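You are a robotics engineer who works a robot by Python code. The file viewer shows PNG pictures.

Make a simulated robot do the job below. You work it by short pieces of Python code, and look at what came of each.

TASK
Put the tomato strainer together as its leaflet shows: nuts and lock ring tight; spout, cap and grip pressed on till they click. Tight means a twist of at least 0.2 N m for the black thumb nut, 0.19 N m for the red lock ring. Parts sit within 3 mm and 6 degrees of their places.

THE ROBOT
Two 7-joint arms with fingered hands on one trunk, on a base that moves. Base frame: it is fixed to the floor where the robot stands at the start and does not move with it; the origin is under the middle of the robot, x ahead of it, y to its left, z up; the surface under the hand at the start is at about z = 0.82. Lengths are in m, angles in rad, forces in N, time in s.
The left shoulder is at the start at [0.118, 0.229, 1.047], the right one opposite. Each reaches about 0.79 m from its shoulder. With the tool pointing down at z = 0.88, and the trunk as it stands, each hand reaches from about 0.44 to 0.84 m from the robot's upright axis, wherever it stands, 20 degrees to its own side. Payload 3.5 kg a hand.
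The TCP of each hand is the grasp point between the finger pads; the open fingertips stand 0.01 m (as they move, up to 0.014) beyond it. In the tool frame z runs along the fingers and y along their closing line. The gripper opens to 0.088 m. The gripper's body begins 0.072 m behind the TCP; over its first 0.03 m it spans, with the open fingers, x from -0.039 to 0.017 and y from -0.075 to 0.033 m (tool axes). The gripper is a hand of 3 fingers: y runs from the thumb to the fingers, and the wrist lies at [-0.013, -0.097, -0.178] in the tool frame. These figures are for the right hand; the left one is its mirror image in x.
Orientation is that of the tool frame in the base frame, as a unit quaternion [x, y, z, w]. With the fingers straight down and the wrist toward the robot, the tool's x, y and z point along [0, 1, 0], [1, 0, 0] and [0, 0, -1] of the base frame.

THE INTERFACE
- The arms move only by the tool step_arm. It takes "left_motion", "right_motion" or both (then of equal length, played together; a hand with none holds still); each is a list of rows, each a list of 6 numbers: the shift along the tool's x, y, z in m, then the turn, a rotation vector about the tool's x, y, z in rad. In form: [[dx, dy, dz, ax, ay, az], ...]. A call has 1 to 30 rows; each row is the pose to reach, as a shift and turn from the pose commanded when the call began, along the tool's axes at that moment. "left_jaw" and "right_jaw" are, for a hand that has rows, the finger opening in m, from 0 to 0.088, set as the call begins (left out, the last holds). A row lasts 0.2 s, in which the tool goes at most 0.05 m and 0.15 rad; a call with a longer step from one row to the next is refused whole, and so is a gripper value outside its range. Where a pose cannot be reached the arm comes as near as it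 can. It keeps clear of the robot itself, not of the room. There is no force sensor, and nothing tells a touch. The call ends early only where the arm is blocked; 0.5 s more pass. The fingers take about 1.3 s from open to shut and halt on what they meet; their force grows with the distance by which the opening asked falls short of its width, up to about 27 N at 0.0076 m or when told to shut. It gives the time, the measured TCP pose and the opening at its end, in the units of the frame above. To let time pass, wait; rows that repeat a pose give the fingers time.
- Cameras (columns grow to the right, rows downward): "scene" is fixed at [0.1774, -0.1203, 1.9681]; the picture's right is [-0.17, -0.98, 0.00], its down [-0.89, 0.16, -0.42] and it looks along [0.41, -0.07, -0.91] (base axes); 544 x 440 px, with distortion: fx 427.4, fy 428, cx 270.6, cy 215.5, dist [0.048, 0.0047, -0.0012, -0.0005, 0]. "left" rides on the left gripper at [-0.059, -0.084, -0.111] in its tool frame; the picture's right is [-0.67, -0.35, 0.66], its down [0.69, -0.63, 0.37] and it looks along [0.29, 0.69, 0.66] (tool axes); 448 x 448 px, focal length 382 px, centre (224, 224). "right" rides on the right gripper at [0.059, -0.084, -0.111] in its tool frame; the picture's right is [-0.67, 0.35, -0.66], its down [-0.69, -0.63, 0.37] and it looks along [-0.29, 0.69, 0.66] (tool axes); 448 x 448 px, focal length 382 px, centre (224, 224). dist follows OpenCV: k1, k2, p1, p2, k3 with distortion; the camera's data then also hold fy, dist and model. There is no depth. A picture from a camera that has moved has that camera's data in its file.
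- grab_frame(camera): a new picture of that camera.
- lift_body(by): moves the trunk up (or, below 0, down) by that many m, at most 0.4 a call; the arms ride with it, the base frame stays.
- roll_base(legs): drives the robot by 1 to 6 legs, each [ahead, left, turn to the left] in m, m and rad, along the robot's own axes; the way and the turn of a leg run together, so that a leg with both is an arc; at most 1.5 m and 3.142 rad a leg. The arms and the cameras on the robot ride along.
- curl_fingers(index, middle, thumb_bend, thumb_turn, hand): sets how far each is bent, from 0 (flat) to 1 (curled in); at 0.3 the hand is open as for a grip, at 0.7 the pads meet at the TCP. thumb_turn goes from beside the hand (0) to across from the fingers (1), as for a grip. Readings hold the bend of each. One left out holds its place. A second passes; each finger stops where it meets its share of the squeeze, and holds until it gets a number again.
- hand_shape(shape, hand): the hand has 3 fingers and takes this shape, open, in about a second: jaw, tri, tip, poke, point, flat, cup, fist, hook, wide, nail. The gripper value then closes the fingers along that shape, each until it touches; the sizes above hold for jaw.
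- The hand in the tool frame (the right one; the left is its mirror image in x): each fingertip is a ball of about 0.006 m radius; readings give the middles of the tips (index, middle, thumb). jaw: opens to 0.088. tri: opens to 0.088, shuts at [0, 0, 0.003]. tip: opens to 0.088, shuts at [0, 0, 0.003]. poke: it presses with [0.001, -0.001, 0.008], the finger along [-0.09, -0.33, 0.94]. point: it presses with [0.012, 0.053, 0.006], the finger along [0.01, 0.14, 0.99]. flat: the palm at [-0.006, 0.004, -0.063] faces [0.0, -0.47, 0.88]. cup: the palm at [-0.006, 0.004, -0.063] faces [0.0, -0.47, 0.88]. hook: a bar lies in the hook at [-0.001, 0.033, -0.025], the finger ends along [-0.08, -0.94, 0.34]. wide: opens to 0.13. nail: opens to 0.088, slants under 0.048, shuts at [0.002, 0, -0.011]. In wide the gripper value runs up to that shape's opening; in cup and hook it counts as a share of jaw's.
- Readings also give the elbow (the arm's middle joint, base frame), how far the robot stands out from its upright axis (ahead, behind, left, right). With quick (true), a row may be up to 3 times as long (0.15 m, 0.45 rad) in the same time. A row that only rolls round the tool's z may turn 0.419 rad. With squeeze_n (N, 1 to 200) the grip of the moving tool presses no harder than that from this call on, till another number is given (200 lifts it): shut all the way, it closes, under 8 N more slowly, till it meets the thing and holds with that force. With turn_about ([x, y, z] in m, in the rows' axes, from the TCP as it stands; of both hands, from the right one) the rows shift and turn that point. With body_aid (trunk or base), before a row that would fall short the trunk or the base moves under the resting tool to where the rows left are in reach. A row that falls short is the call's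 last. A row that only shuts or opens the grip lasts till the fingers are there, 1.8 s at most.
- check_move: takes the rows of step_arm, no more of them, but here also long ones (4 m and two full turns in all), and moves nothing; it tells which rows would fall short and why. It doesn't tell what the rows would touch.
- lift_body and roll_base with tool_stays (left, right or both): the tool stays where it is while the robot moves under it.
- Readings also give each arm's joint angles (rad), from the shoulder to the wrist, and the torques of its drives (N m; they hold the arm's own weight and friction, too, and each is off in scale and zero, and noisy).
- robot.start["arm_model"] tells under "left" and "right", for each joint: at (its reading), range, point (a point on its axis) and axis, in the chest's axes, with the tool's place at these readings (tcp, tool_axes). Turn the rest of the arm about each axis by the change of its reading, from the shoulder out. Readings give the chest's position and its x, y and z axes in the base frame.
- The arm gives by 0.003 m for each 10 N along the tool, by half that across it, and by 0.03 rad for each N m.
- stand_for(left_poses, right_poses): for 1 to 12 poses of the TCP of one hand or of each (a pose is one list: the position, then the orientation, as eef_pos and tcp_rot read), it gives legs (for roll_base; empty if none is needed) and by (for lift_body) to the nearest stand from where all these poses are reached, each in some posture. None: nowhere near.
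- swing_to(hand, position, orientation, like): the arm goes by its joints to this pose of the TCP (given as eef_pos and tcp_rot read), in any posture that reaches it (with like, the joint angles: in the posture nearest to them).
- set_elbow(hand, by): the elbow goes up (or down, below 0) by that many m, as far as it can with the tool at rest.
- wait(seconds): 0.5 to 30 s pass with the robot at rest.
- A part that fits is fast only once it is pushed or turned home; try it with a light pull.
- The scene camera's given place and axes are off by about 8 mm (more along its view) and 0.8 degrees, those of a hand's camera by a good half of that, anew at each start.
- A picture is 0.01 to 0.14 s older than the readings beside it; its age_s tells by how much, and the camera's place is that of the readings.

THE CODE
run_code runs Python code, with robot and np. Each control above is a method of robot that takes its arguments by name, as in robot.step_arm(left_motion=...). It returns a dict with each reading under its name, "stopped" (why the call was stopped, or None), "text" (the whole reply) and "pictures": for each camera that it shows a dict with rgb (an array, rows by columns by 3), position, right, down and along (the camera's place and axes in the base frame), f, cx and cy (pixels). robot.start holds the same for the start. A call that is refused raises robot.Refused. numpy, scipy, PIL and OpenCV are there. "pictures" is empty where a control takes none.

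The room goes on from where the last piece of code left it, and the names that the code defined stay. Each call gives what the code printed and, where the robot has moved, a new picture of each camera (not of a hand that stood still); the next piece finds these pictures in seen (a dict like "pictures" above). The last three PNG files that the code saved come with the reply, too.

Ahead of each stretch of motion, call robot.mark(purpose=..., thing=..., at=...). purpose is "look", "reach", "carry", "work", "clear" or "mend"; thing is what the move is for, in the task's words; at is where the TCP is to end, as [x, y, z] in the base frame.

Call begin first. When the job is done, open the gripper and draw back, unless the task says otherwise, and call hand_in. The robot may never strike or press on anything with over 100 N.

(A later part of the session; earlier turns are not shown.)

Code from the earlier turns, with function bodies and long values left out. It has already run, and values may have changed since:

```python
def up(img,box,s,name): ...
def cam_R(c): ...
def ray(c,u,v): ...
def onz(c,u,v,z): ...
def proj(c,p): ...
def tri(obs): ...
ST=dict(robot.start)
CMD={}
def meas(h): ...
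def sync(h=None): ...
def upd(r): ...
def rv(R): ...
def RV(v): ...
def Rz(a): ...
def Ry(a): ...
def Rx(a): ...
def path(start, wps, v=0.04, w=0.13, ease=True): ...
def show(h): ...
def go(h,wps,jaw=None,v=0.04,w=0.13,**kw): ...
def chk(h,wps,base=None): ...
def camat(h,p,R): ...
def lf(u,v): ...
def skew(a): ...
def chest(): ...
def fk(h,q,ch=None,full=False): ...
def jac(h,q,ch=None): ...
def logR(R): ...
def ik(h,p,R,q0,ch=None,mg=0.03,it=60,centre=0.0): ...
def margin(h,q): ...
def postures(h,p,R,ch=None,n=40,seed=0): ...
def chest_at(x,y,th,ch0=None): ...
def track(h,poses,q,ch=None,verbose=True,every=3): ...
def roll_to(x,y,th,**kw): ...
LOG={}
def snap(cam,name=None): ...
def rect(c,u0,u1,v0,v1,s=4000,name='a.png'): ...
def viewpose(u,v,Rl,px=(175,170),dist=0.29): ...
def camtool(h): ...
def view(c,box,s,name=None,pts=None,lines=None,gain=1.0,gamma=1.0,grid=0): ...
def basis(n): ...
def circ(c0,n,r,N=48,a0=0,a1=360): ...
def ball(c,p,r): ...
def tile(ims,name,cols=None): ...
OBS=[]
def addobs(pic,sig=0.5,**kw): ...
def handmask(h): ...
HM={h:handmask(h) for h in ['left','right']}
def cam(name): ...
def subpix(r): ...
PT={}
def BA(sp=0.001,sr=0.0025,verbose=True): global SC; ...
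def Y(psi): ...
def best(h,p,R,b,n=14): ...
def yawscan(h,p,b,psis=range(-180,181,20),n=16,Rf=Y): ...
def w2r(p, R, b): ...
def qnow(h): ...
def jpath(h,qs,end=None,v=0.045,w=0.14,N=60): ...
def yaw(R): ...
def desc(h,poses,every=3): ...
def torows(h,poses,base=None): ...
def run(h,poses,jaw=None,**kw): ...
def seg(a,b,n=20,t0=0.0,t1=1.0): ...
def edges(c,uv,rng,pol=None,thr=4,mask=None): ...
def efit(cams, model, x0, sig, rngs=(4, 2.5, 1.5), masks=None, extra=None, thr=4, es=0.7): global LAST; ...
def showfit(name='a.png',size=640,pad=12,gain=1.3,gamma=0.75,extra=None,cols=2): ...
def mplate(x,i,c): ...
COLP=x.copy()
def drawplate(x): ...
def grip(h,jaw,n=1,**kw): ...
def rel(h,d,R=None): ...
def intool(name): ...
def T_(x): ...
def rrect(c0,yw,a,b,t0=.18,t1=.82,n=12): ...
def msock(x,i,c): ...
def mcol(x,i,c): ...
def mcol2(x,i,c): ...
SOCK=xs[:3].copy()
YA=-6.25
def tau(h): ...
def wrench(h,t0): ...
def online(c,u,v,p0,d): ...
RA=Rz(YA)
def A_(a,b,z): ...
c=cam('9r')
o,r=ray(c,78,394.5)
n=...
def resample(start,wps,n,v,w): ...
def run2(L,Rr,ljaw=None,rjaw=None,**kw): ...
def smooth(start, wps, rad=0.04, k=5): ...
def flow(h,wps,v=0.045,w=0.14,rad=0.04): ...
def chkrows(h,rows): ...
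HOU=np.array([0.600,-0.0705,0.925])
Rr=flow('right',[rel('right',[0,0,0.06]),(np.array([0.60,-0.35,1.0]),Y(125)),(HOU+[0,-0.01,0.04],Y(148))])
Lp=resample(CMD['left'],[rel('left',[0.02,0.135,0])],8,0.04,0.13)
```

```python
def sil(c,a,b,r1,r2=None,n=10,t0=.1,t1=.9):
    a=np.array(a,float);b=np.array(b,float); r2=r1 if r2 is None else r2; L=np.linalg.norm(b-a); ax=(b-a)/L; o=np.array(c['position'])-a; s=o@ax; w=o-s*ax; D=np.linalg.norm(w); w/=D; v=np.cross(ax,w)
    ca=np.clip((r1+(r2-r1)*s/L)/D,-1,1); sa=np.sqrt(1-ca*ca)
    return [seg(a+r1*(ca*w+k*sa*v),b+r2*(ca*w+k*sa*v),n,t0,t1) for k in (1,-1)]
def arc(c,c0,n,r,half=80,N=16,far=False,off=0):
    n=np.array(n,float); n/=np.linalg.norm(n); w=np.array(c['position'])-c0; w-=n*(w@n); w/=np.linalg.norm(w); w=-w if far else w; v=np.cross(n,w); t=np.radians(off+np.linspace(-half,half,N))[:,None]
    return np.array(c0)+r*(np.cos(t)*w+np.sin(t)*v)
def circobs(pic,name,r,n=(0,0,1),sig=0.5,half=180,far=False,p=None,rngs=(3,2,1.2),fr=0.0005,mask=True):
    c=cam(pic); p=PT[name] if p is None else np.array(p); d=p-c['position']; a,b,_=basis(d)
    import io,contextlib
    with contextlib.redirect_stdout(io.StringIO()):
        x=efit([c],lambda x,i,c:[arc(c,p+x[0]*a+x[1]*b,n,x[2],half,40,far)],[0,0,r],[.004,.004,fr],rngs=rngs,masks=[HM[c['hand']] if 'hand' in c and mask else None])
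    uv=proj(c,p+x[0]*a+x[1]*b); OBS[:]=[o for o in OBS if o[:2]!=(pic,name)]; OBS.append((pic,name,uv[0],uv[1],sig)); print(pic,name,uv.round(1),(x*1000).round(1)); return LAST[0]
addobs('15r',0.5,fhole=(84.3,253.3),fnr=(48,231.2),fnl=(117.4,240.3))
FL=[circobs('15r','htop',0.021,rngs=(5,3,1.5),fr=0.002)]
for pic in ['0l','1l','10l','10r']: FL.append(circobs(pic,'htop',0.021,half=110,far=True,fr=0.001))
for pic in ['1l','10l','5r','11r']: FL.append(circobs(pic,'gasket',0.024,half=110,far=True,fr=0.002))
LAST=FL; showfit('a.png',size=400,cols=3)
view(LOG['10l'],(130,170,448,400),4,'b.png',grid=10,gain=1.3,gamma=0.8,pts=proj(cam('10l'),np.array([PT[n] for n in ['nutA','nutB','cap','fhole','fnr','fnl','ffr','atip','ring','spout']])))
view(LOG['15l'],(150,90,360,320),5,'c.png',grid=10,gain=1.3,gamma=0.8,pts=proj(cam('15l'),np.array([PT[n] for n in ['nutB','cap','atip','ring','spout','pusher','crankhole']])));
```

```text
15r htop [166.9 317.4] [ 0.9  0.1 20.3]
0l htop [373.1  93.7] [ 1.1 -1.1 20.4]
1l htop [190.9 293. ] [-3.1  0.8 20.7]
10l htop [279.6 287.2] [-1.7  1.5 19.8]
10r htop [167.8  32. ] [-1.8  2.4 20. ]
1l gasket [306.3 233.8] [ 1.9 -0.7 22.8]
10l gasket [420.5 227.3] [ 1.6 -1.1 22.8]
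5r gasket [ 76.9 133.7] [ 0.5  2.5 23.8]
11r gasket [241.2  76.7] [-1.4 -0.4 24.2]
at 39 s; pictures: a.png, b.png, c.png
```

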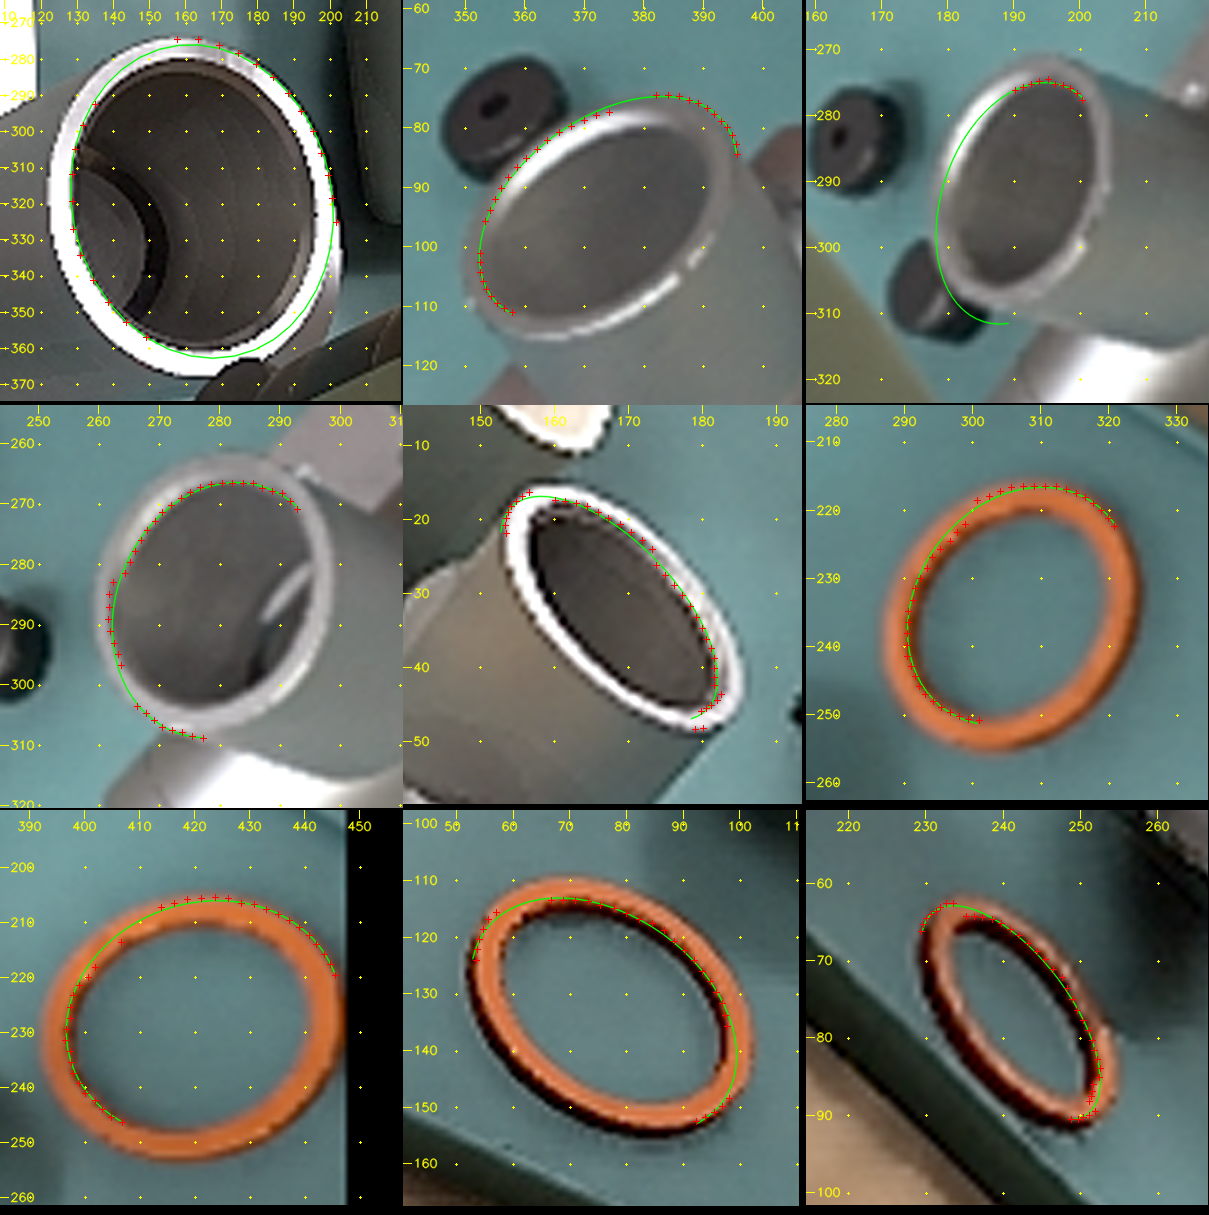

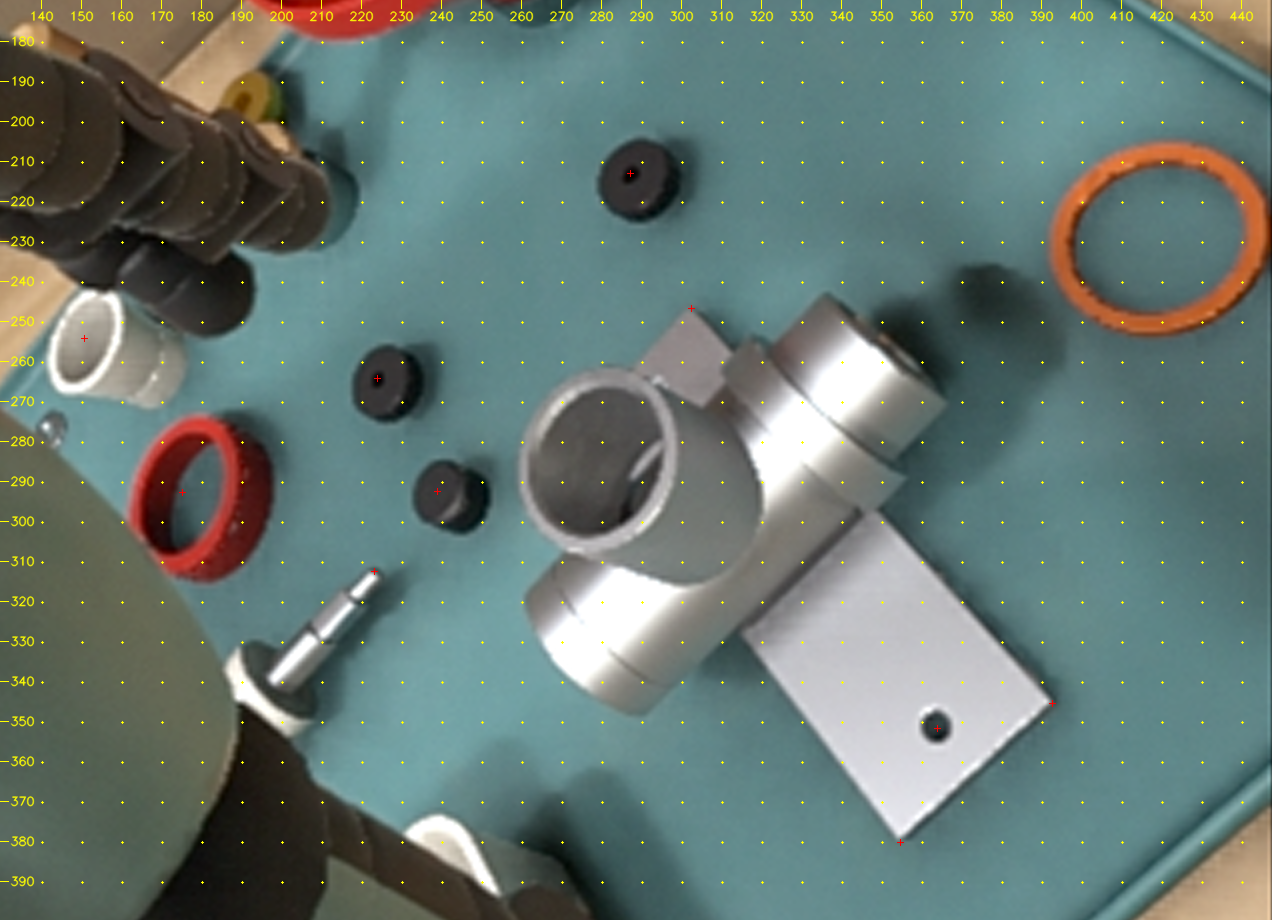

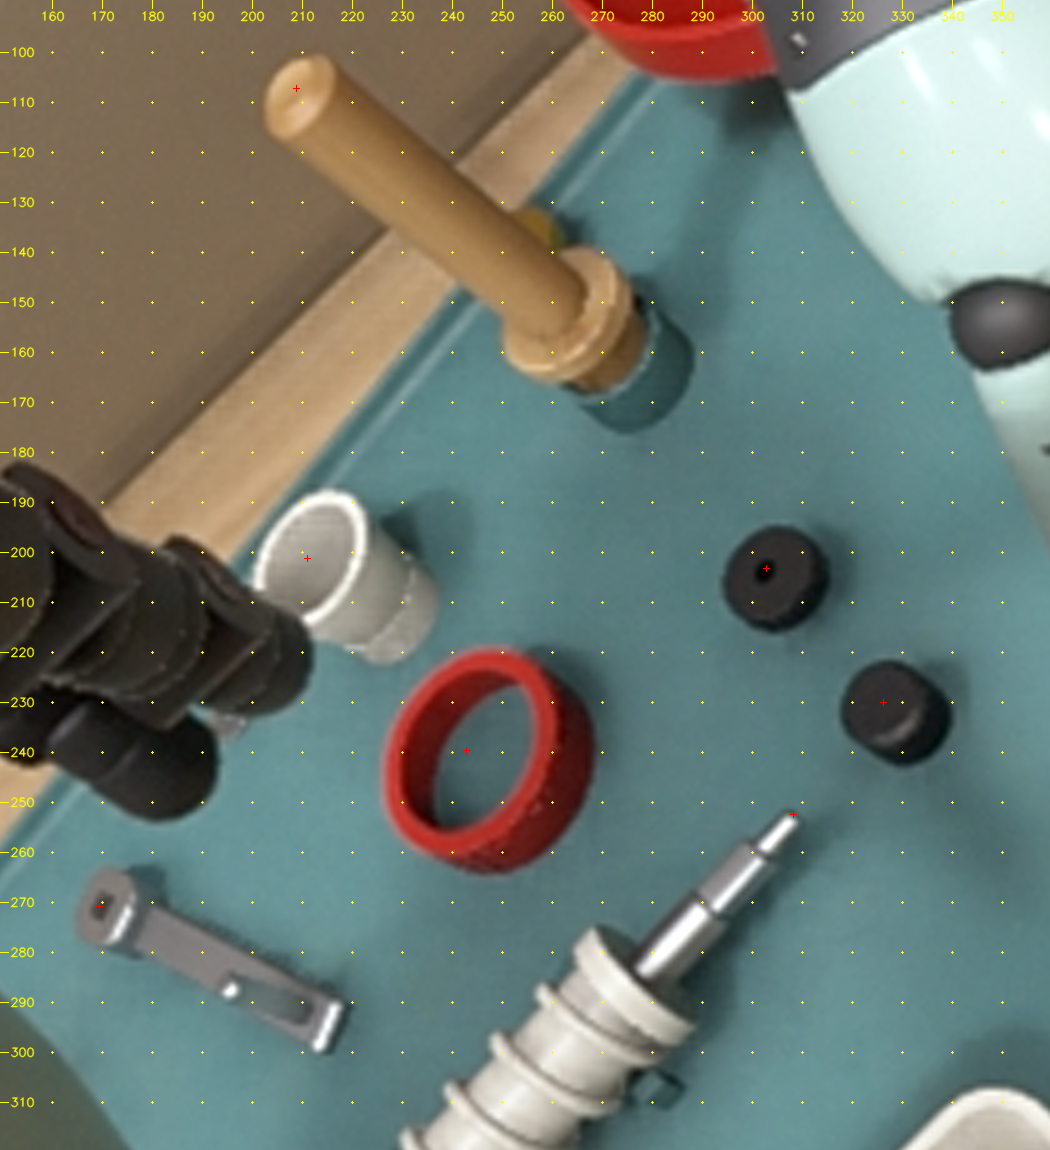

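```python
import io,contextlib
def quiet(f,*a,**k):
    with contextlib.redirect_stdout(io.StringIO()): return f(*a,**k)
def outw(c,l,centre,pol):
    # orient polarity so that pol is the colour step going away from centre
    uv=proj(c,l); m=len(uv)//2; t=uv[min(m+1,len(uv)-1)]-uv[m-1]; n=np.array([t[1],-t[0]]); s=np.sign(n@(uv[m]-proj(c,np.array(centre)))); return (l,s*np.array(pol,float))
BR=np.ones(3)/3; ORG=np.array([1,0,-1])/2; RED=np.array([1,-.5,-.5])/1.5
def annobs(pic,name,ri,ro,pol,n=(0,0,1),sig=0.4,rngs=(4,2.5,1.5),fr=0.0005,p=None,mask=True):
    c=cam(pic); p=PT[name] if p is None else np.array(p); a,b,_=basis(p-c['position'])
    def m(x,i,c):
        q=p+x[0]*a+x[1]*b; return [outw(c,arc(c,q,n,x[2],175,44),q,pol),outw(c,arc(c,q,n,x[3],175,44),q,-pol)]
    x=quiet(efit,[c],m,[0,0,ri,ro],[.004,.004,fr,fr],rngs=rngs,masks=[HM[c['hand']] if 'hand' in c and mask else None])
    uv=proj(c,p+x[0]*a+x[1]*b); OBS[:]=[o for o in OBS if o[:2]!=(pic,name)]; OBS.append((pic,name,uv[0],uv[1],sig)); print(pic,name,uv.round(1),(x*1000).round(1)); return LAST[0]
FL=[annobs('15r','htop',0.0185,0.0215,BR,rngs=(6,4,2,1.5))]
for pic in ['0l','1l','10l','10r']: FL.append(annobs(pic,'htop',0.0185,0.0215,BR,sig=0.7))
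for pic in ['1l','10l','5r','11r']: FL.append(annobs(pic,'gasket',0.02,0.025,ORG))
for pic in ['0l','10l','15l','5r','10r']: FL.append(annobs(pic,'ring',0.0235,0.028,RED,sig=0.6))
for pic in ['0l','10l','15l','5r','10r']: FL.append(annobs(pic,'spout',0.0165,0.0195,BR,sig=0.5))
LAST=FL; showfit('a.png',size=260,cols=5)
addobs('10l',0.5,nutA=(286.9,213.3),nutB=(223.8,264.2),fhole=(363.5,351.2),fnr=(392.8,345),fnl=(354.5,379.6),ffr=(302.5,246.6),w1=(142.4,276.5))
addobs('15l',0.5,nutB=(302.6,203.8),pusher=(209.3,108.3),atip=(308,252.8),crankhole=(169.7,270.8))
BA(verbose=False)
for n in ['htop','gasket','ring','spout','nutA','nutB','w1','w2','fhole','fhole2','crankhole']: print(n,PT[n])
```

```text
15r htop [164.3 318.7] [ 1.1  1.4 18.9 21.7]
0l htop [371.7  96.3] [-1.1  0.1 17.9 21.1]
1l htop [190.9 290.3] [-0.3 -0.1 18.  21.4]
10l htop [278.6 284.7] [-0.  -0.2 17.7 21.3]
10r htop [169.8  31.8] [-0.2  0.6 18.4 21.8]
1l gasket [305.3 235.4] [-0.3 -0.7 19.5 25.7]
10l gasket [418.7 229. ] [-0.8 -0.8 19.7 25.4]
5r gasket [ 78.2 132.2] [ 0.6  0.5 19.6 25.6]
11r gasket [242.3  76.8] [-0.2 -1.6 18.6 26. ]
0l ring [235.9 174.8] [ 0.4 -0.  21.5 29.6]
10l ring [175.1 292.7] [ 0.   0.  23.5 28. ]
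15l ring [243.7 239.8] [ 0.3  1.2 21.9 29.7]
5r ring [234.6  56.5] [ 0.3 -0.2 21.3 29.6]
10r ring [245.3  86.1] [-2.3  1.1 21.3 29.7]
0l spout [207.  144.9] [-0.1 -0.6 17.2 21.9]
10l spout [150.6 254.1] [ 0.   0.  16.5 19.5]
15l spout [212.  200.7] [ 1.3  0.9 16.4 20.5]
5r spout [276.6  76.9] [ 0.  -0.2 17.4 21.7]
10r spout [284.1 107.1] [-2.5  0.9 17.3 21.5]
cost 87.6 dof 313
left dt [-4.3  7.1  2. ] +- [0.7 0.9 0.7] dr [0.46 0.24 0.09] +- [0.15 0.13 0.12]
right dt [-0.4  0.9 -1.7] +- [0.6 0.7 0.6] dr [ 0.14 -0.08  0.52] +- [0.12 0.11 0.1 ]
scene dt [-1.6 -3.9 11.6] +- [3.6 3.1 2.3] dr [ 0.37  0.48 -0.5 ] +- [0.13 0.19 0.09]
htop [ 0.6    -0.0701  0.9231]
gasket [ 0.6002 -0.1935  0.8294]
ring [0.7596 0.1051 0.8451]
spout [0.8371 0.1094 0.8667]
nutA [ 0.7236 -0.0996  0.8414]
nutB [0.7363 0.0136 0.8416]
w1 [0.8624 0.177  0.8252]
w2 [0.6673 0.3367 0.8264]
fhole [ 0.5382 -0.0767  0.8332]
fhole2 [ 0.6619 -0.0642  0.8328]
crankhole [0.8225 0.2396 0.8428]
at 39 s; pictures: a.png
```

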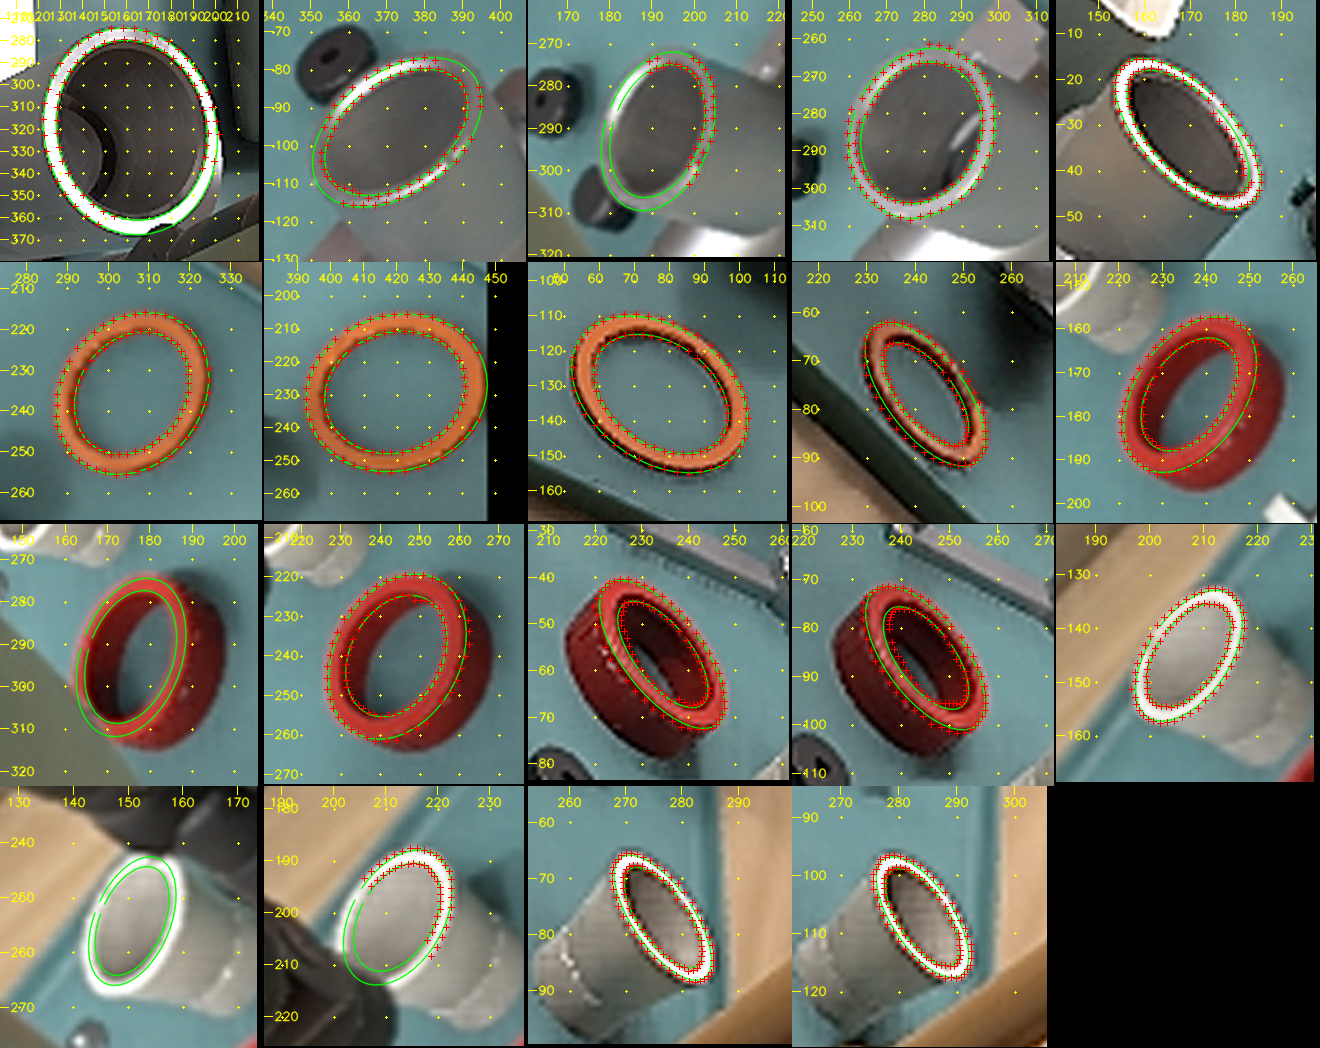

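```python
OBS[:]=[o for o in OBS if o[:2] not in [('10l','ring'),('10l','spout')]]
# housing frame: origin foot-top centre, x along foot, y toward the mouth, z up
def hous(c,p,R,g,parts):
    P_=lambda a,b,z:p+R@np.array([a,b,z]); ey=R[:,1]; ez=R[:,2]; H,rb,rc,rs,yb,y1,y2,y3=g; out=[]
    if 'barrel' in parts: out+=sil(c,P_(0,yb,H),P_(0,-0.026,H),rb,n=6)
    if 'collar' in parts: out+=sil(c,P_(0,y1,H),P_(0,y2,H),rc,n=5,t0=.2,t1=.8)
    if 'spig' in parts: out+=sil(c,P_(0,y2+0.005,H),P_(0,y3,H),rs,n=6)
    if 'back' in parts: out+=[arc(c,P_(0,yb,H),ey,rb,70)]
    if 'c1' in parts: out+=[arc(c,P_(0,y1,H),ey,rc,60)]
    if 'c2' in parts: out+=[arc(c,P_(0,y2,H),ey,rc,60)]
    if 'mouth' in parts: out+=[arc(c,P_(0,y3,H),ey,rs,60)]
    if 'mouthall' in parts: out+=[arc(c,P_(0,y3,H),ey,rs,175,40)]
    return out
H0=(PT['fhole']+PT['fhole2'])/2; d=PT['fhole2']-PT['fhole']; HY=np.degrees(np.arctan2(d[1],d[0])); print(H0,HY,np.linalg.norm(d)); RH=Rz(HY+180)
cs=[cam(n) for n in ['0l','1l','10l','5r','15r']]
pp=[['barrel','collar','spig','back','c1','c2','mouth'],['barrel','collar','spig','back','c1','c2','mouth'],['barrel','collar','spig','back','c1','c2','mouth'],['collar','c2','mouthall'],['collar','spig','c1','c2','mouth']]
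g0=[0.031,0.0215,0.0245,0.0195,-0.046,0.027,0.039,0.061]
print(online(cs[3],118,74.5,H0+RH@[0,0,0.031],RH[:,1]))
HG=efit(cs,lambda x,i,c:hous(c,H0,RH,x,pp[i]),g0,[.004]*8,rngs=(4,3,2,1.5)); showfit(size=430,cols=3)
```

```text
[ 0.6    -0.0704  0.833 ] 5.751581862621184 0.12433237793074073
(array([ 0.6056, -0.126 ,  0.864 ]), np.float64(0.000632163960370458))
fit [ 0.0329  0.0219  0.0254  0.02   -0.0513  0.0286  0.0401  0.0596] 
 sd [0.0001 0.0002 0.0001 0.0001 0.0001 0.0001 0.0001 0.0001] n 382 rms 0.54
at 39 s; pictures: a.png
```

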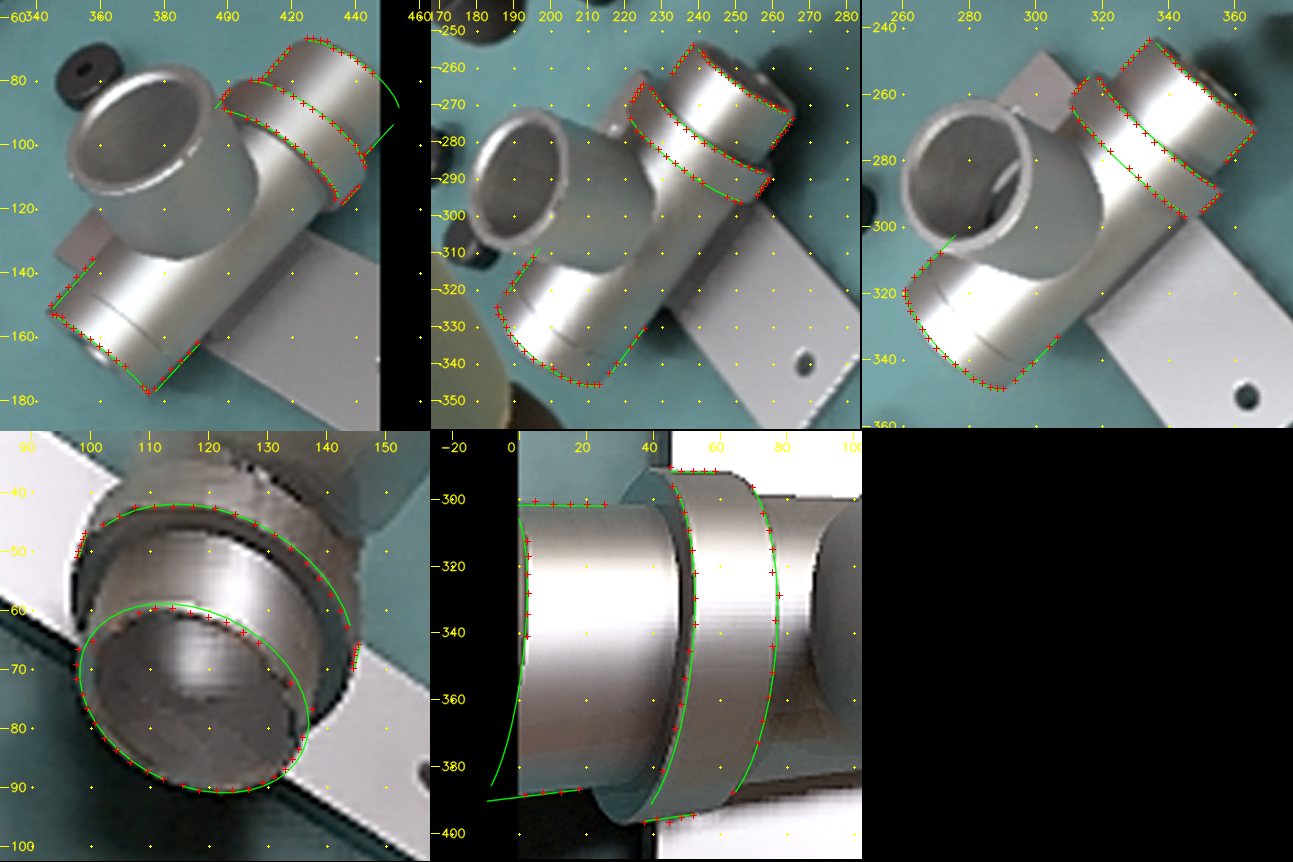

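```python
def err(h): return meas(h)[0]-CMD[h][0]
c=LOG['15r']; print(c['tool_ba'][0]-c['tool'][0], c['tool_ba'][0]-CMD['right'][0])
Rg=Y(148); pg=np.array([0.600,-0.0702,0.905])+Rg@[0.0015,0,0]-np.array([-0.0005,0.0012,0])
robot.mark(purpose='reach',thing='housing',at=pg.tolist())
go('right',[(pg+[0,0,0.025],Rg),(pg,Rg)],v=0.02); snap('right','16r')
def annfit(c,p,n,ri,ro,pol,mask=None,rngs=(6,4,2,1.5),sig=0.004):
    def m(x,i,c): return [outw(c,arc(c,x,n,ri,175,44),x,pol),outw(c,arc(c,x,n,ro,175,44),x,-pol)]
    return efit([c],m,p,[sig]*3,rngs=rngs,masks=[mask])
p,R=meas('right'); x=annfit(intool('16r'),R.T@(PT['htop']-p),[0,0,1],0.0187,0.0216,BR,HM['right']); print('expected',R.T@(PT['htop']-p)); showfit()
```

```text
[0.     0.0005 0.0001] [-0.0007  0.0034  0.0001]
right t 41.5 pos [ 0.6002 -0.0731  0.9056] err [ 0.4949 -0.4279  0.6   ] rot err [-0.0447 -0.1558 -0.3583] gap 0.0684 
   q [1.862, 0.192, -0.897, 0.827, -2.025, 2.234, 0.89] tau [11.79, 5.69, 3.23, 1.4, 0.39, 0.33, -0.02]
fit [-0.0005 -0.001  -0.0138] 
 sd [0.0014 0.0027 0.0026] n 5 rms 0.56
expected [-0.0024  0.0017 -0.0175]
at 41 s; pictures: scene, right, a.png
```

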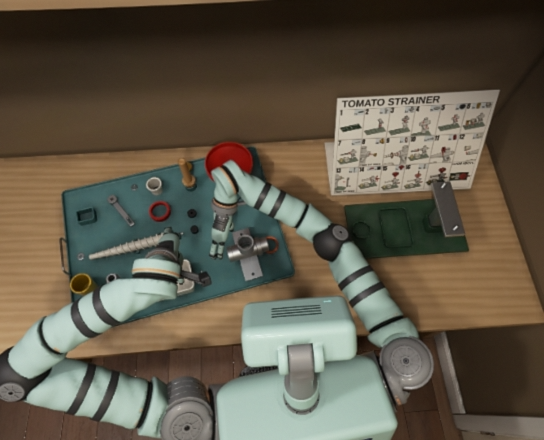

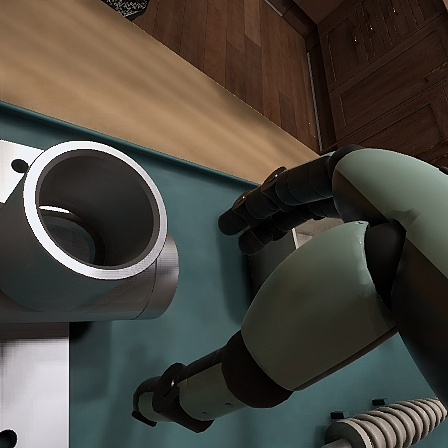

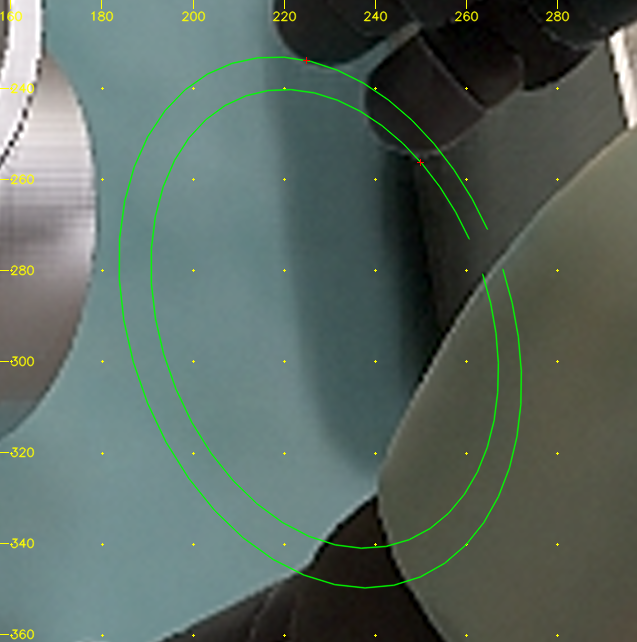

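```python
snap('scene','16s'); snap('left','16l')
c=cam('16r'); print(onz(c,97,210,0.923),onz(c,20,166,0.833),onz(c,8,438,0.833))
x=annfit(c,onz(c,99,209,0.923),[0,0,1],0.0187,0.0216,BR,None,rngs=(8,5,2,1.5)); showfit('a.png')
tile([view(LOG['15s'],(190,210,300,300),6,grid=10),view(LOG['16s'],(190,210,300,300),6,grid=10)],'b.png')
view(LOG['16l'],(200,0,448,300),3.5,'c.png',gain=1.3,gamma=0.8,grid=20);
```

```text
[ 0.5864 -0.1276  0.923 ] [ 0.5235 -0.1326  0.833 ] [ 0.6459 -0.1186  0.833 ]
fit [ 0.5856 -0.1264  0.9248] 
 sd [0.0001 0.0001 0.0001] n 91 rms 0.51
at 41 s; pictures: a.png, b.png, c.png
```

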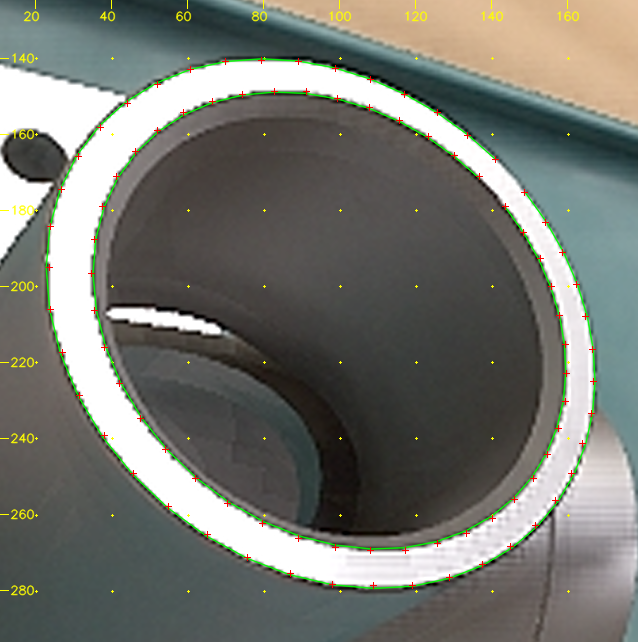

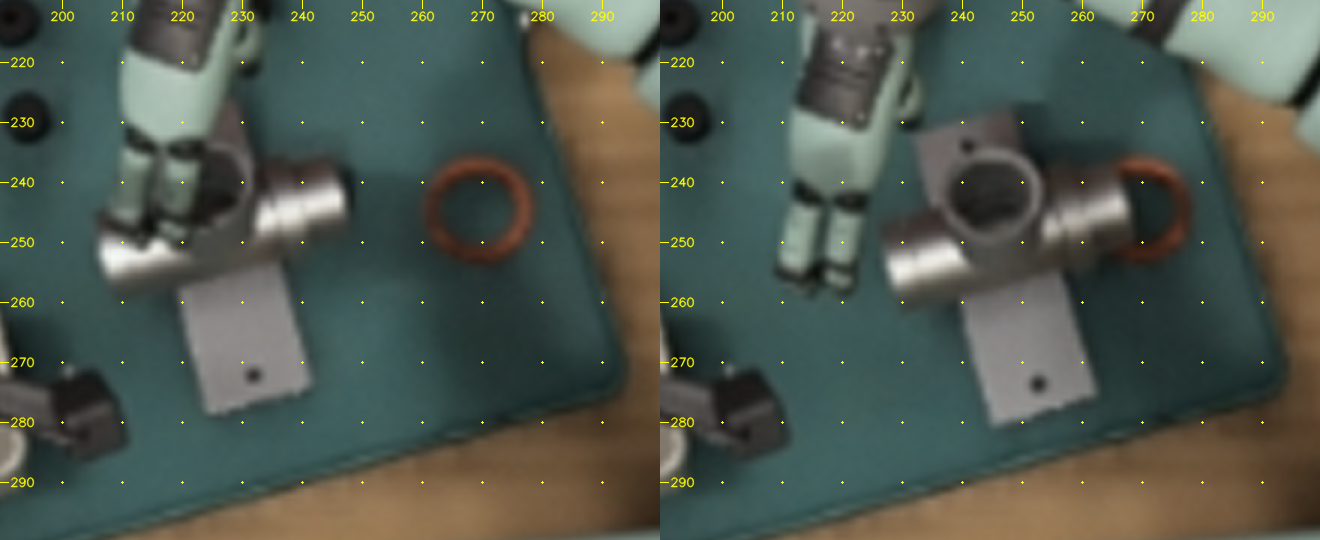

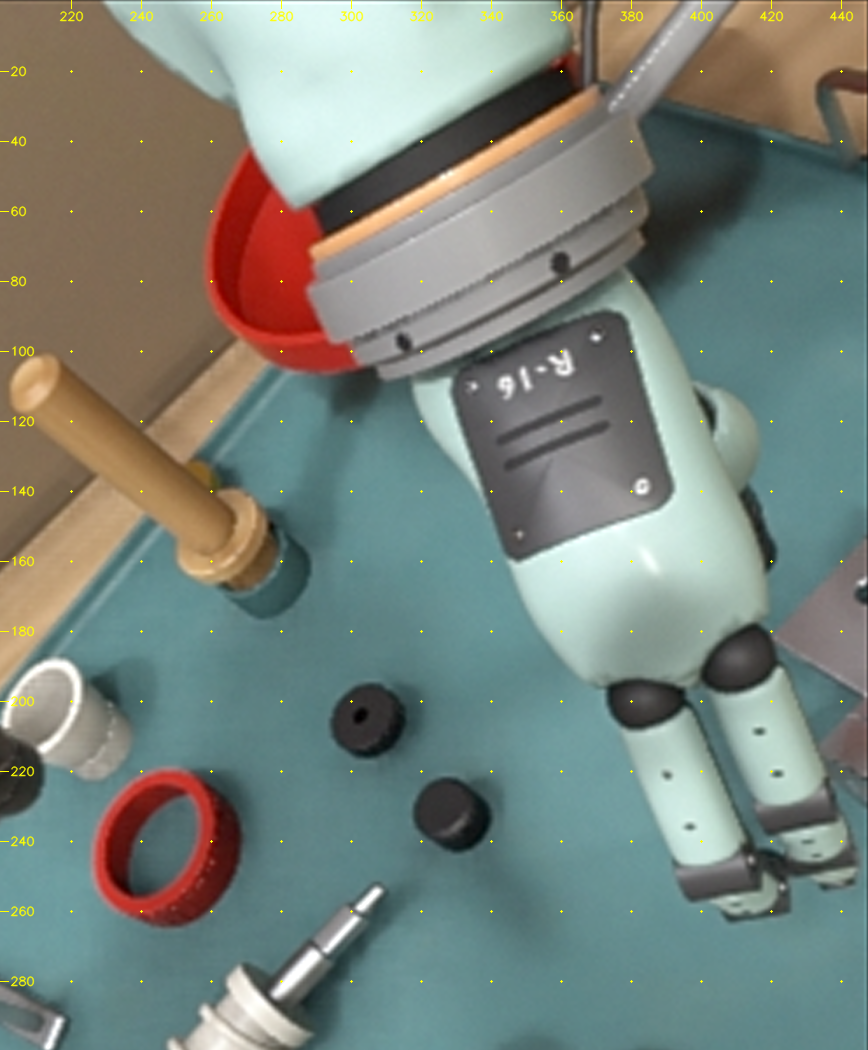

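```python
HN=np.array([0.5856,-0.1264,0.924]); p,R=meas('right'); dt=R.T@(HN-p); print(dt)
d1=R@np.array([0.012,dt[1],-0.007]); d2=R@np.array([dt[0]+0.0015,dt[1],0]); d2[2]=0
robot.mark(purpose='mend',thing='housing',at=(CMD['right'][0]+d2).tolist())
run('right',flow('right',[rel('right',d1),rel('right',d2*0.85+d1*0.15+[0,0,0.005]),rel('right',d2)],v=0.02,rad=0.008)); show('right'); snap('right','17r')
p,R=meas('right'); x=annfit(intool('17r'),R.T@(HN-p),[0,0,1],0.0187,0.0216,BR,HM['right']); print('expected',R.T@(HN-p)); showfit()
```

```text
[ 0.0528 -0.0162 -0.0184]
right t 42.9 pos [ 0.5844 -0.1285  0.905 ] err [ 0.0477 -1.2463  0.    ] rot err [-0.0447 -0.1558 -0.3583] gap 0.0684 
   q [1.712, 0.37, -0.82, 1.178, -2.061, 2.276, 1.004] tau [11.73, 5.14, 4.13, 1.45, 0.44, 0.27, 0.07]
fit [-0.0022  0.0003 -0.0192] 
 sd [0.0006 0.0011 0.0014] n 31 rms 0.31
expected [-0.0024  0.0001 -0.019 ]
at 43 s; pictures: scene, right, a.png
```

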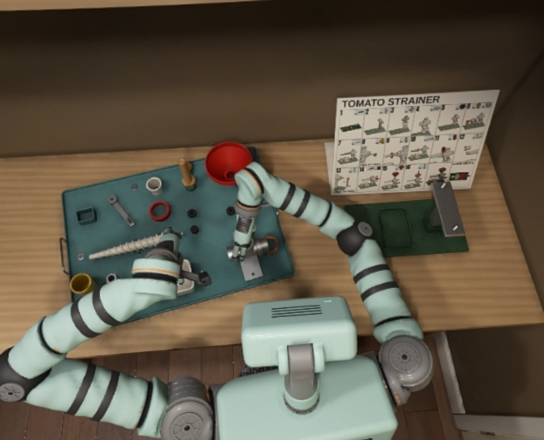

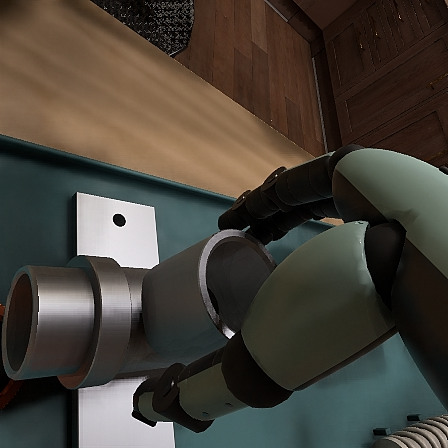

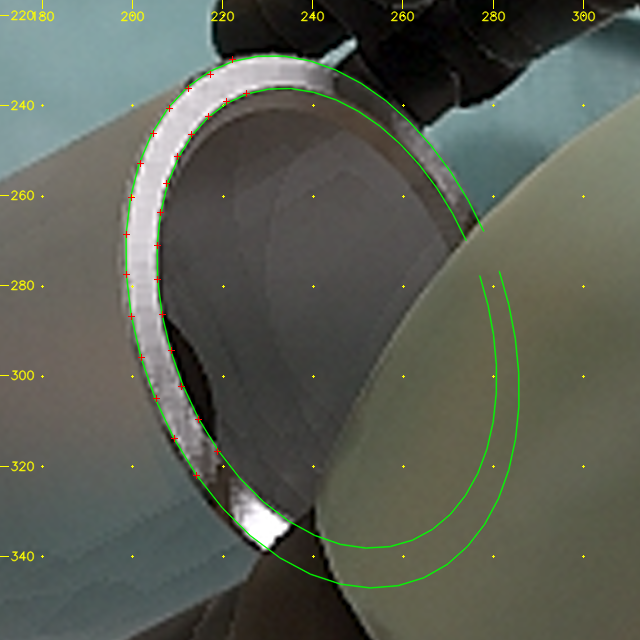

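```python
robot.mark(purpose='reach',thing='housing',at=CMD['right'][0].tolist())
grip('right',0.0); snap('right','18r')
robot.mark(purpose='carry',thing='housing',at=[0.5726,-0.6685,1.062])
wps=[rel('right',[0,0,0.05]),(np.array([0.575,-0.26,0.965]),Y(195)),(np.array([0.565,-0.39,0.99]),Y(255)),(np.array([0.565,-0.53,1.08]),Y(295)),(np.array([0.5726,-0.6685,1.07]),Y(315.4))]
rows=flow('right',wps,v=0.04,w=0.13,rad=0.03)
ok=chkrows('right',rows); qs,es=track('right',rows,qnow('right'))
if ok and 0.03<ST['right_finger_gap']<0.046:
    run('right',rows[:2]); show('right'); snap('right','19r')
```

```text
right t 44.9 pos [ 0.5844 -0.1285  0.9052] err [ 0.0477 -1.2463  0.2   ] rot err [-0.2005 -0.1111 -0.3583] gap 0.0326 
   q [1.712, 0.368, -0.82, 1.175, -2.061, 2.276, 1.002] tau [12.01, 3.92, 3.89, 1.32, 0.34, 0.13, 0.13]
tips [[0.0062, 0.0243, 0.003], [-0.0103, 0.0246, 0.0025], [0.0015, -0.0238, 0.0019]] bend [0.53, 0.53, 0.55, 1.0]
right 25 rows: every row is in reach
0 [ 0.5844 -0.1273  0.927 ] [ 1.81  0.4  -0.91  1.11 -1.92  2.25  0.98] err 0.0000 elbow [ 0.52 -0.39  1.03]
3 [ 0.5804 -0.1839  0.9593] [ 2.05  0.57 -1.32  1.12 -1.63  2.37  0.46] err 0.0000 elbow [ 0.51 -0.42  1.1 ]
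6 [ 0.576  -0.2462  0.9642] [ 2.26  0.67 -1.71  1.23 -1.56  2.48 -0.13] err 0.0000 elbow [ 0.49 -0.43  1.16]
9 [ 0.5721 -0.2982  0.9724] [ 2.44  0.73 -1.96  1.39 -1.62  2.5  -0.61] err 0.0000 elbow [ 0.46 -0.44  1.21]
12 [ 0.5683 -0.3465  0.9816] [ 2.56  0.83 -2.06  1.6  -1.75  2.43 -0.94] err 0.0000 elbow [ 0.44 -0.47  1.24]
15 [ 0.5652 -0.3997  0.9975] [ 2.66  1.01 -2.1   1.82 -1.94  2.36 -1.24] err 0.0000 elbow [ 0.4  -0.52  1.25]
18 [ 0.565  -0.4759  1.0452] [ 2.83  1.31 -2.15  1.96 -2.24  2.38 -1.76] err 0.0000 elbow [ 0.34 -0.59  1.25]
21 [ 0.5673 -0.5711  1.077 ] [ 2.8   1.69 -1.99  1.97 -2.56  2.39 -2.42] err 0.0000 elbow [ 0.29 -0.67  1.18]
24 [ 0.5726 -0.6685  1.07  ] [ 2.36  1.94 -1.55  1.85 -2.48  2.09 -2.78] err 0.0000 elbow [ 0.25 -0.7   1.13]
right t 46.0 pos [ 0.5834 -0.1435  0.9549] err [ 0.0766 -1.6419  1.1929] rot err [-0.1576  0.0376 -0.2411] gap 0.0317 
   q [1.838, 0.421, -0.874, 1.134, -1.995, 2.396, 0.859] tau [13.63, 5.09, 5.09, 1.18, 0.88, 0.59, 0.2]
at 46 s; pictures: scene, right
```

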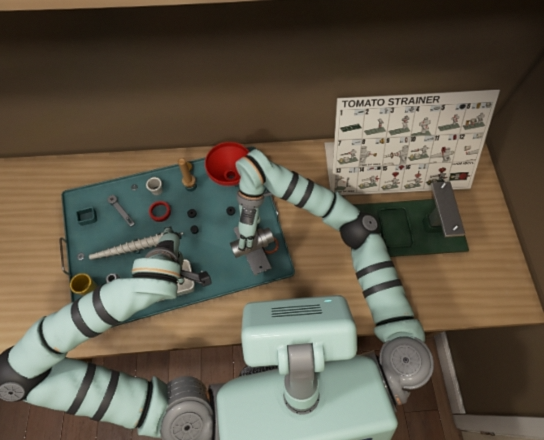

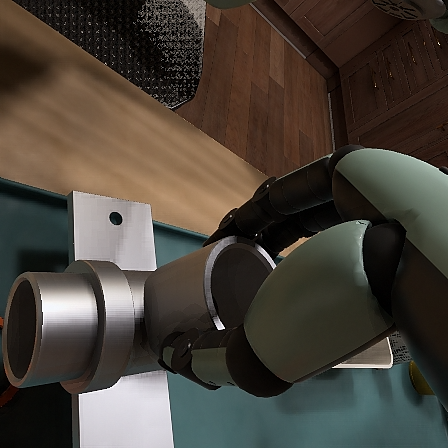

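```python
run('right',rows[2:]); show('right'); snap('right','20r'); snap('scene','20s'); print(ST['right_elbow'],ST['stands out'])
view(LOG['20r'],(0,130,260,448),4,'a.png',grid=20,gain=1.3,gamma=0.8);
```

```text
right t 51.0 pos [ 0.5719 -0.6727  1.0691] err [-0.7 -4.2 -0.9] rot err [-0.0615 -0.15   -0.222 ] gap 0.0306 
   q [2.683, 1.95, -1.873, 1.841, -2.515, 2.096, -2.789] tau [5.97, -8.13, 5.93, -1.22, -0.72, -0.71, 0.09]
[0.2471, -0.7003, 1.1263] [0.522, 0.257, 0.53, 0.587]
at 51 s; pictures: scene, right, a.png
```

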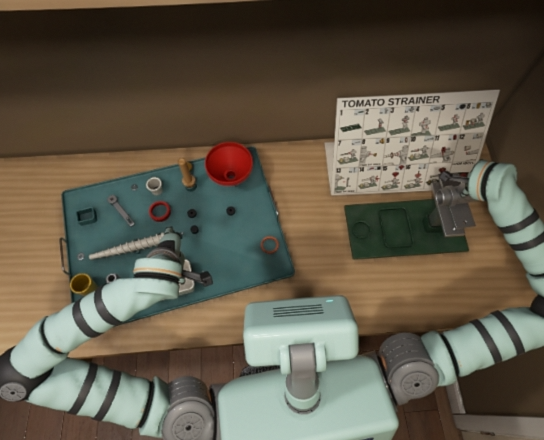

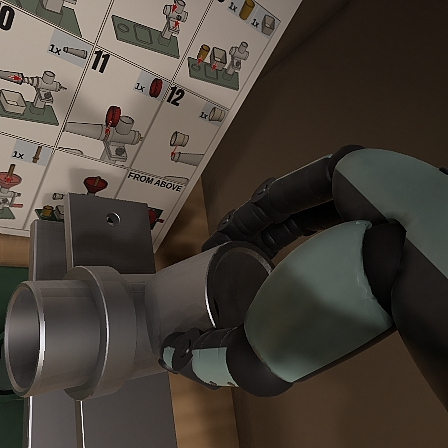

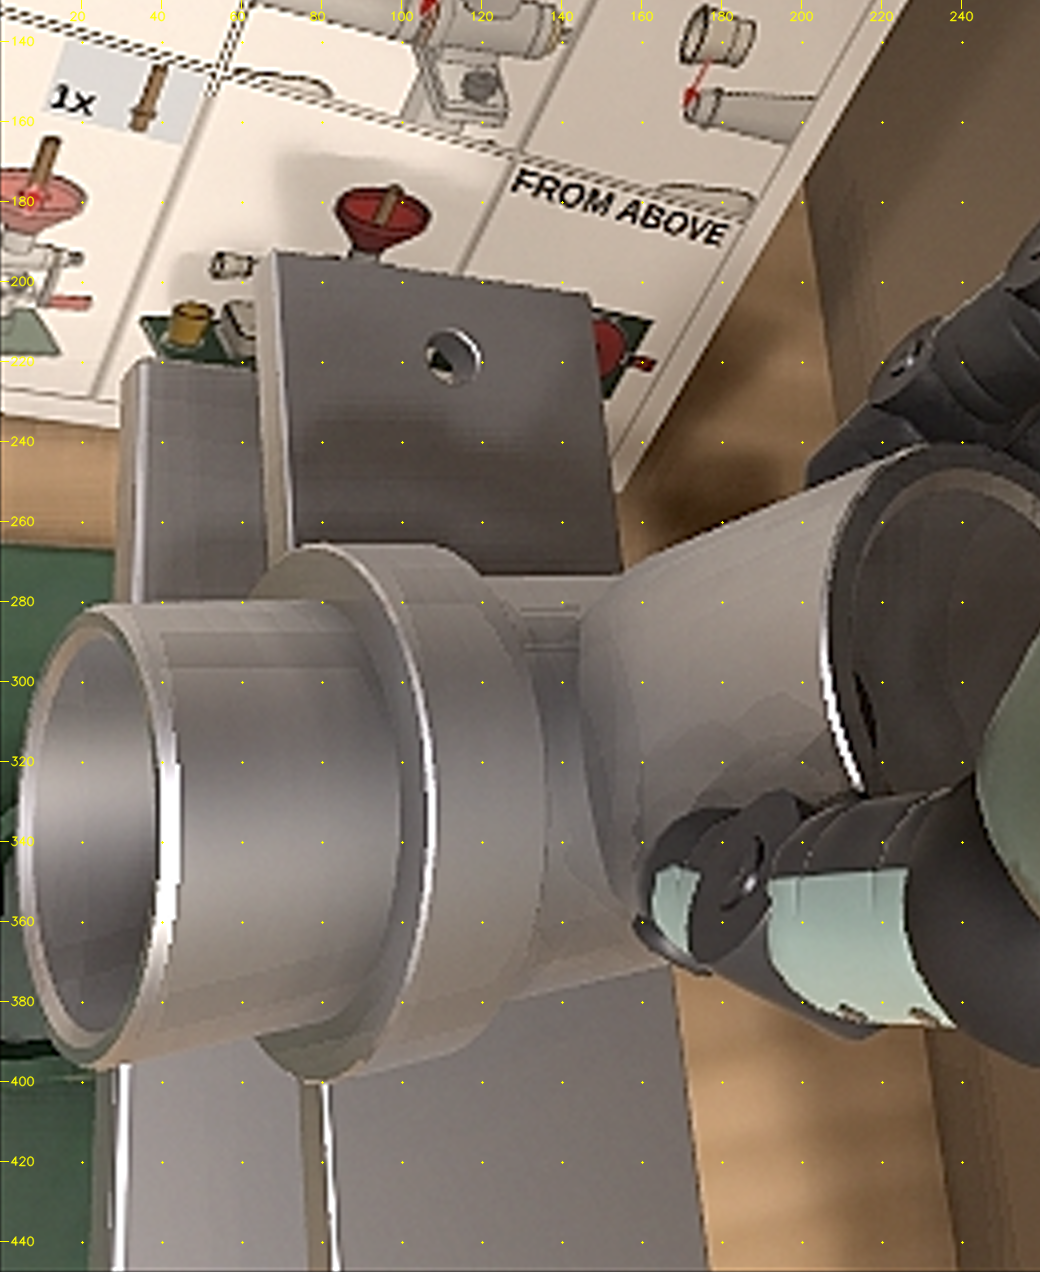

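```python
def mhous(c,p,R,g=None,fw=0.0245,fl=0.0775):
    g=HG if g is None else g; P_=lambda a,b,z:p+R@np.array([a,b,z]); H,rb,rc,rs,yb,y1,y2,y3=g
    out=[seg(P_(fl,fw,0),P_(fl,-fw,0),12,.08,.92),seg(P_(fl,-fw,0),P_(0.0,-fw,0),10,.05,.55),seg(P_(-fl,-fw,0),P_(0.0,-fw,0),10,.3,.8),
         seg(P_(fl,fw+.0005,-.006),P_(0.0,fw+.0005,-.006),10,.05,.5),seg(P_(-fl,fw+.0005,-.006),P_(0.0,fw+.0005,-.006),8,.35,.65),
         arc(c,P_(0.062,0,0),R[:,2],0.0039,170,16)]
    out+=sil(c,P_(0,y1,H),P_(0,y2,H),rc,n=5,t0=.25,t1=.75)+sil(c,P_(0,y2+.008,H),P_(0,y3-.002,H),rs,n=8)
    out+=[arc(c,P_(0,y1,H),R[:,1],rc,60),sil(c,P_(0,0,.06),P_(0,0,.088),0.0217,n=8)[1]]
    return out
def fithous(pic,p0,R0_,sg=(.003,.03),rngs=(6,4,2,1.3)):
    x=efit([cam(pic)],lambda x,i,c:mhous(c,p0+x[:3],RV(x[3:])@R0_),np.zeros(6),[sg[0]]*3+[sg[1]]*3,rngs=rngs,thr=2.5)
    p,R=p0+x[:3],RV(x[3:])@R0_; print(pic,'origin',p,'yaw',np.degrees(np.arctan2(R[1,0],R[0,0])).round(2),'up',R[:,2]); return p,R
h17=fithous('17r',np.array([0.5856,-0.1264,0.833]),Rz(186.4)); showfit('a.png',size=1000)
def carry(T,a,b):
    pa,Ra=LOG[a]['tool']; pb,Rb=LOG[b]['tool']; return pb+Rb@Ra.T@(T[0]-pa),Rb@Ra.T@T[1]
h18=fithous('18r',*carry(h17,'17r','18r'))
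h19=fithous('19r',*carry(h18,'18r','19r'))
h20=fithous('20r',*carry(h19,'19r','20r'),rngs=(9,6,4,2,1.3)); showfit('b.png',size=1000)
```

```text
fit [ 0.0001 -0.0003  0.0009 -0.0013 -0.0055 -0.0062] 
 sd [0.0002 0.0001 0.0003 0.0014 0.0021 0.0015] n 107 rms 0.48
17r origin [ 0.5857 -0.1267  0.8339] yaw -173.95 up [-0.0055  0.0013  1.    ]
fit [ 0.0005  0.0006  0.0001  0.0001 -0.0012 -0.0018] 
 sd [0.0002 0.0002 0.0003 0.0015 0.002  0.0015] n 109 rms 0.48
18r origin [ 0.5862 -0.1263  0.8342] yaw -174.05 up [-0.0059  0.004   1.    ]
fit [ 0.0007 -0.0009 -0.0012 -0.0312  0.0023  0.022 ] 
 sd [0.0002 0.0001 0.0003 0.0016 0.0017 0.0015] n 110 rms 0.54
19r origin [ 0.5855 -0.142   0.8827] yaw -167.51 up [-0.0015  0.034   0.9994]
fit [-0.0006 -0.0007 -0.0005  0.0004 -0.0109  0.0379] 
 sd [0.0001 0.0002 0.0003 0.0016 0.0018 0.0015] n 105 rms 0.54
20r origin [ 0.5689 -0.6744  0.9963] yaw -3.09 up [-0.0199 -0.0303  0.9993]
at 51 s; pictures: a.png, b.png
```

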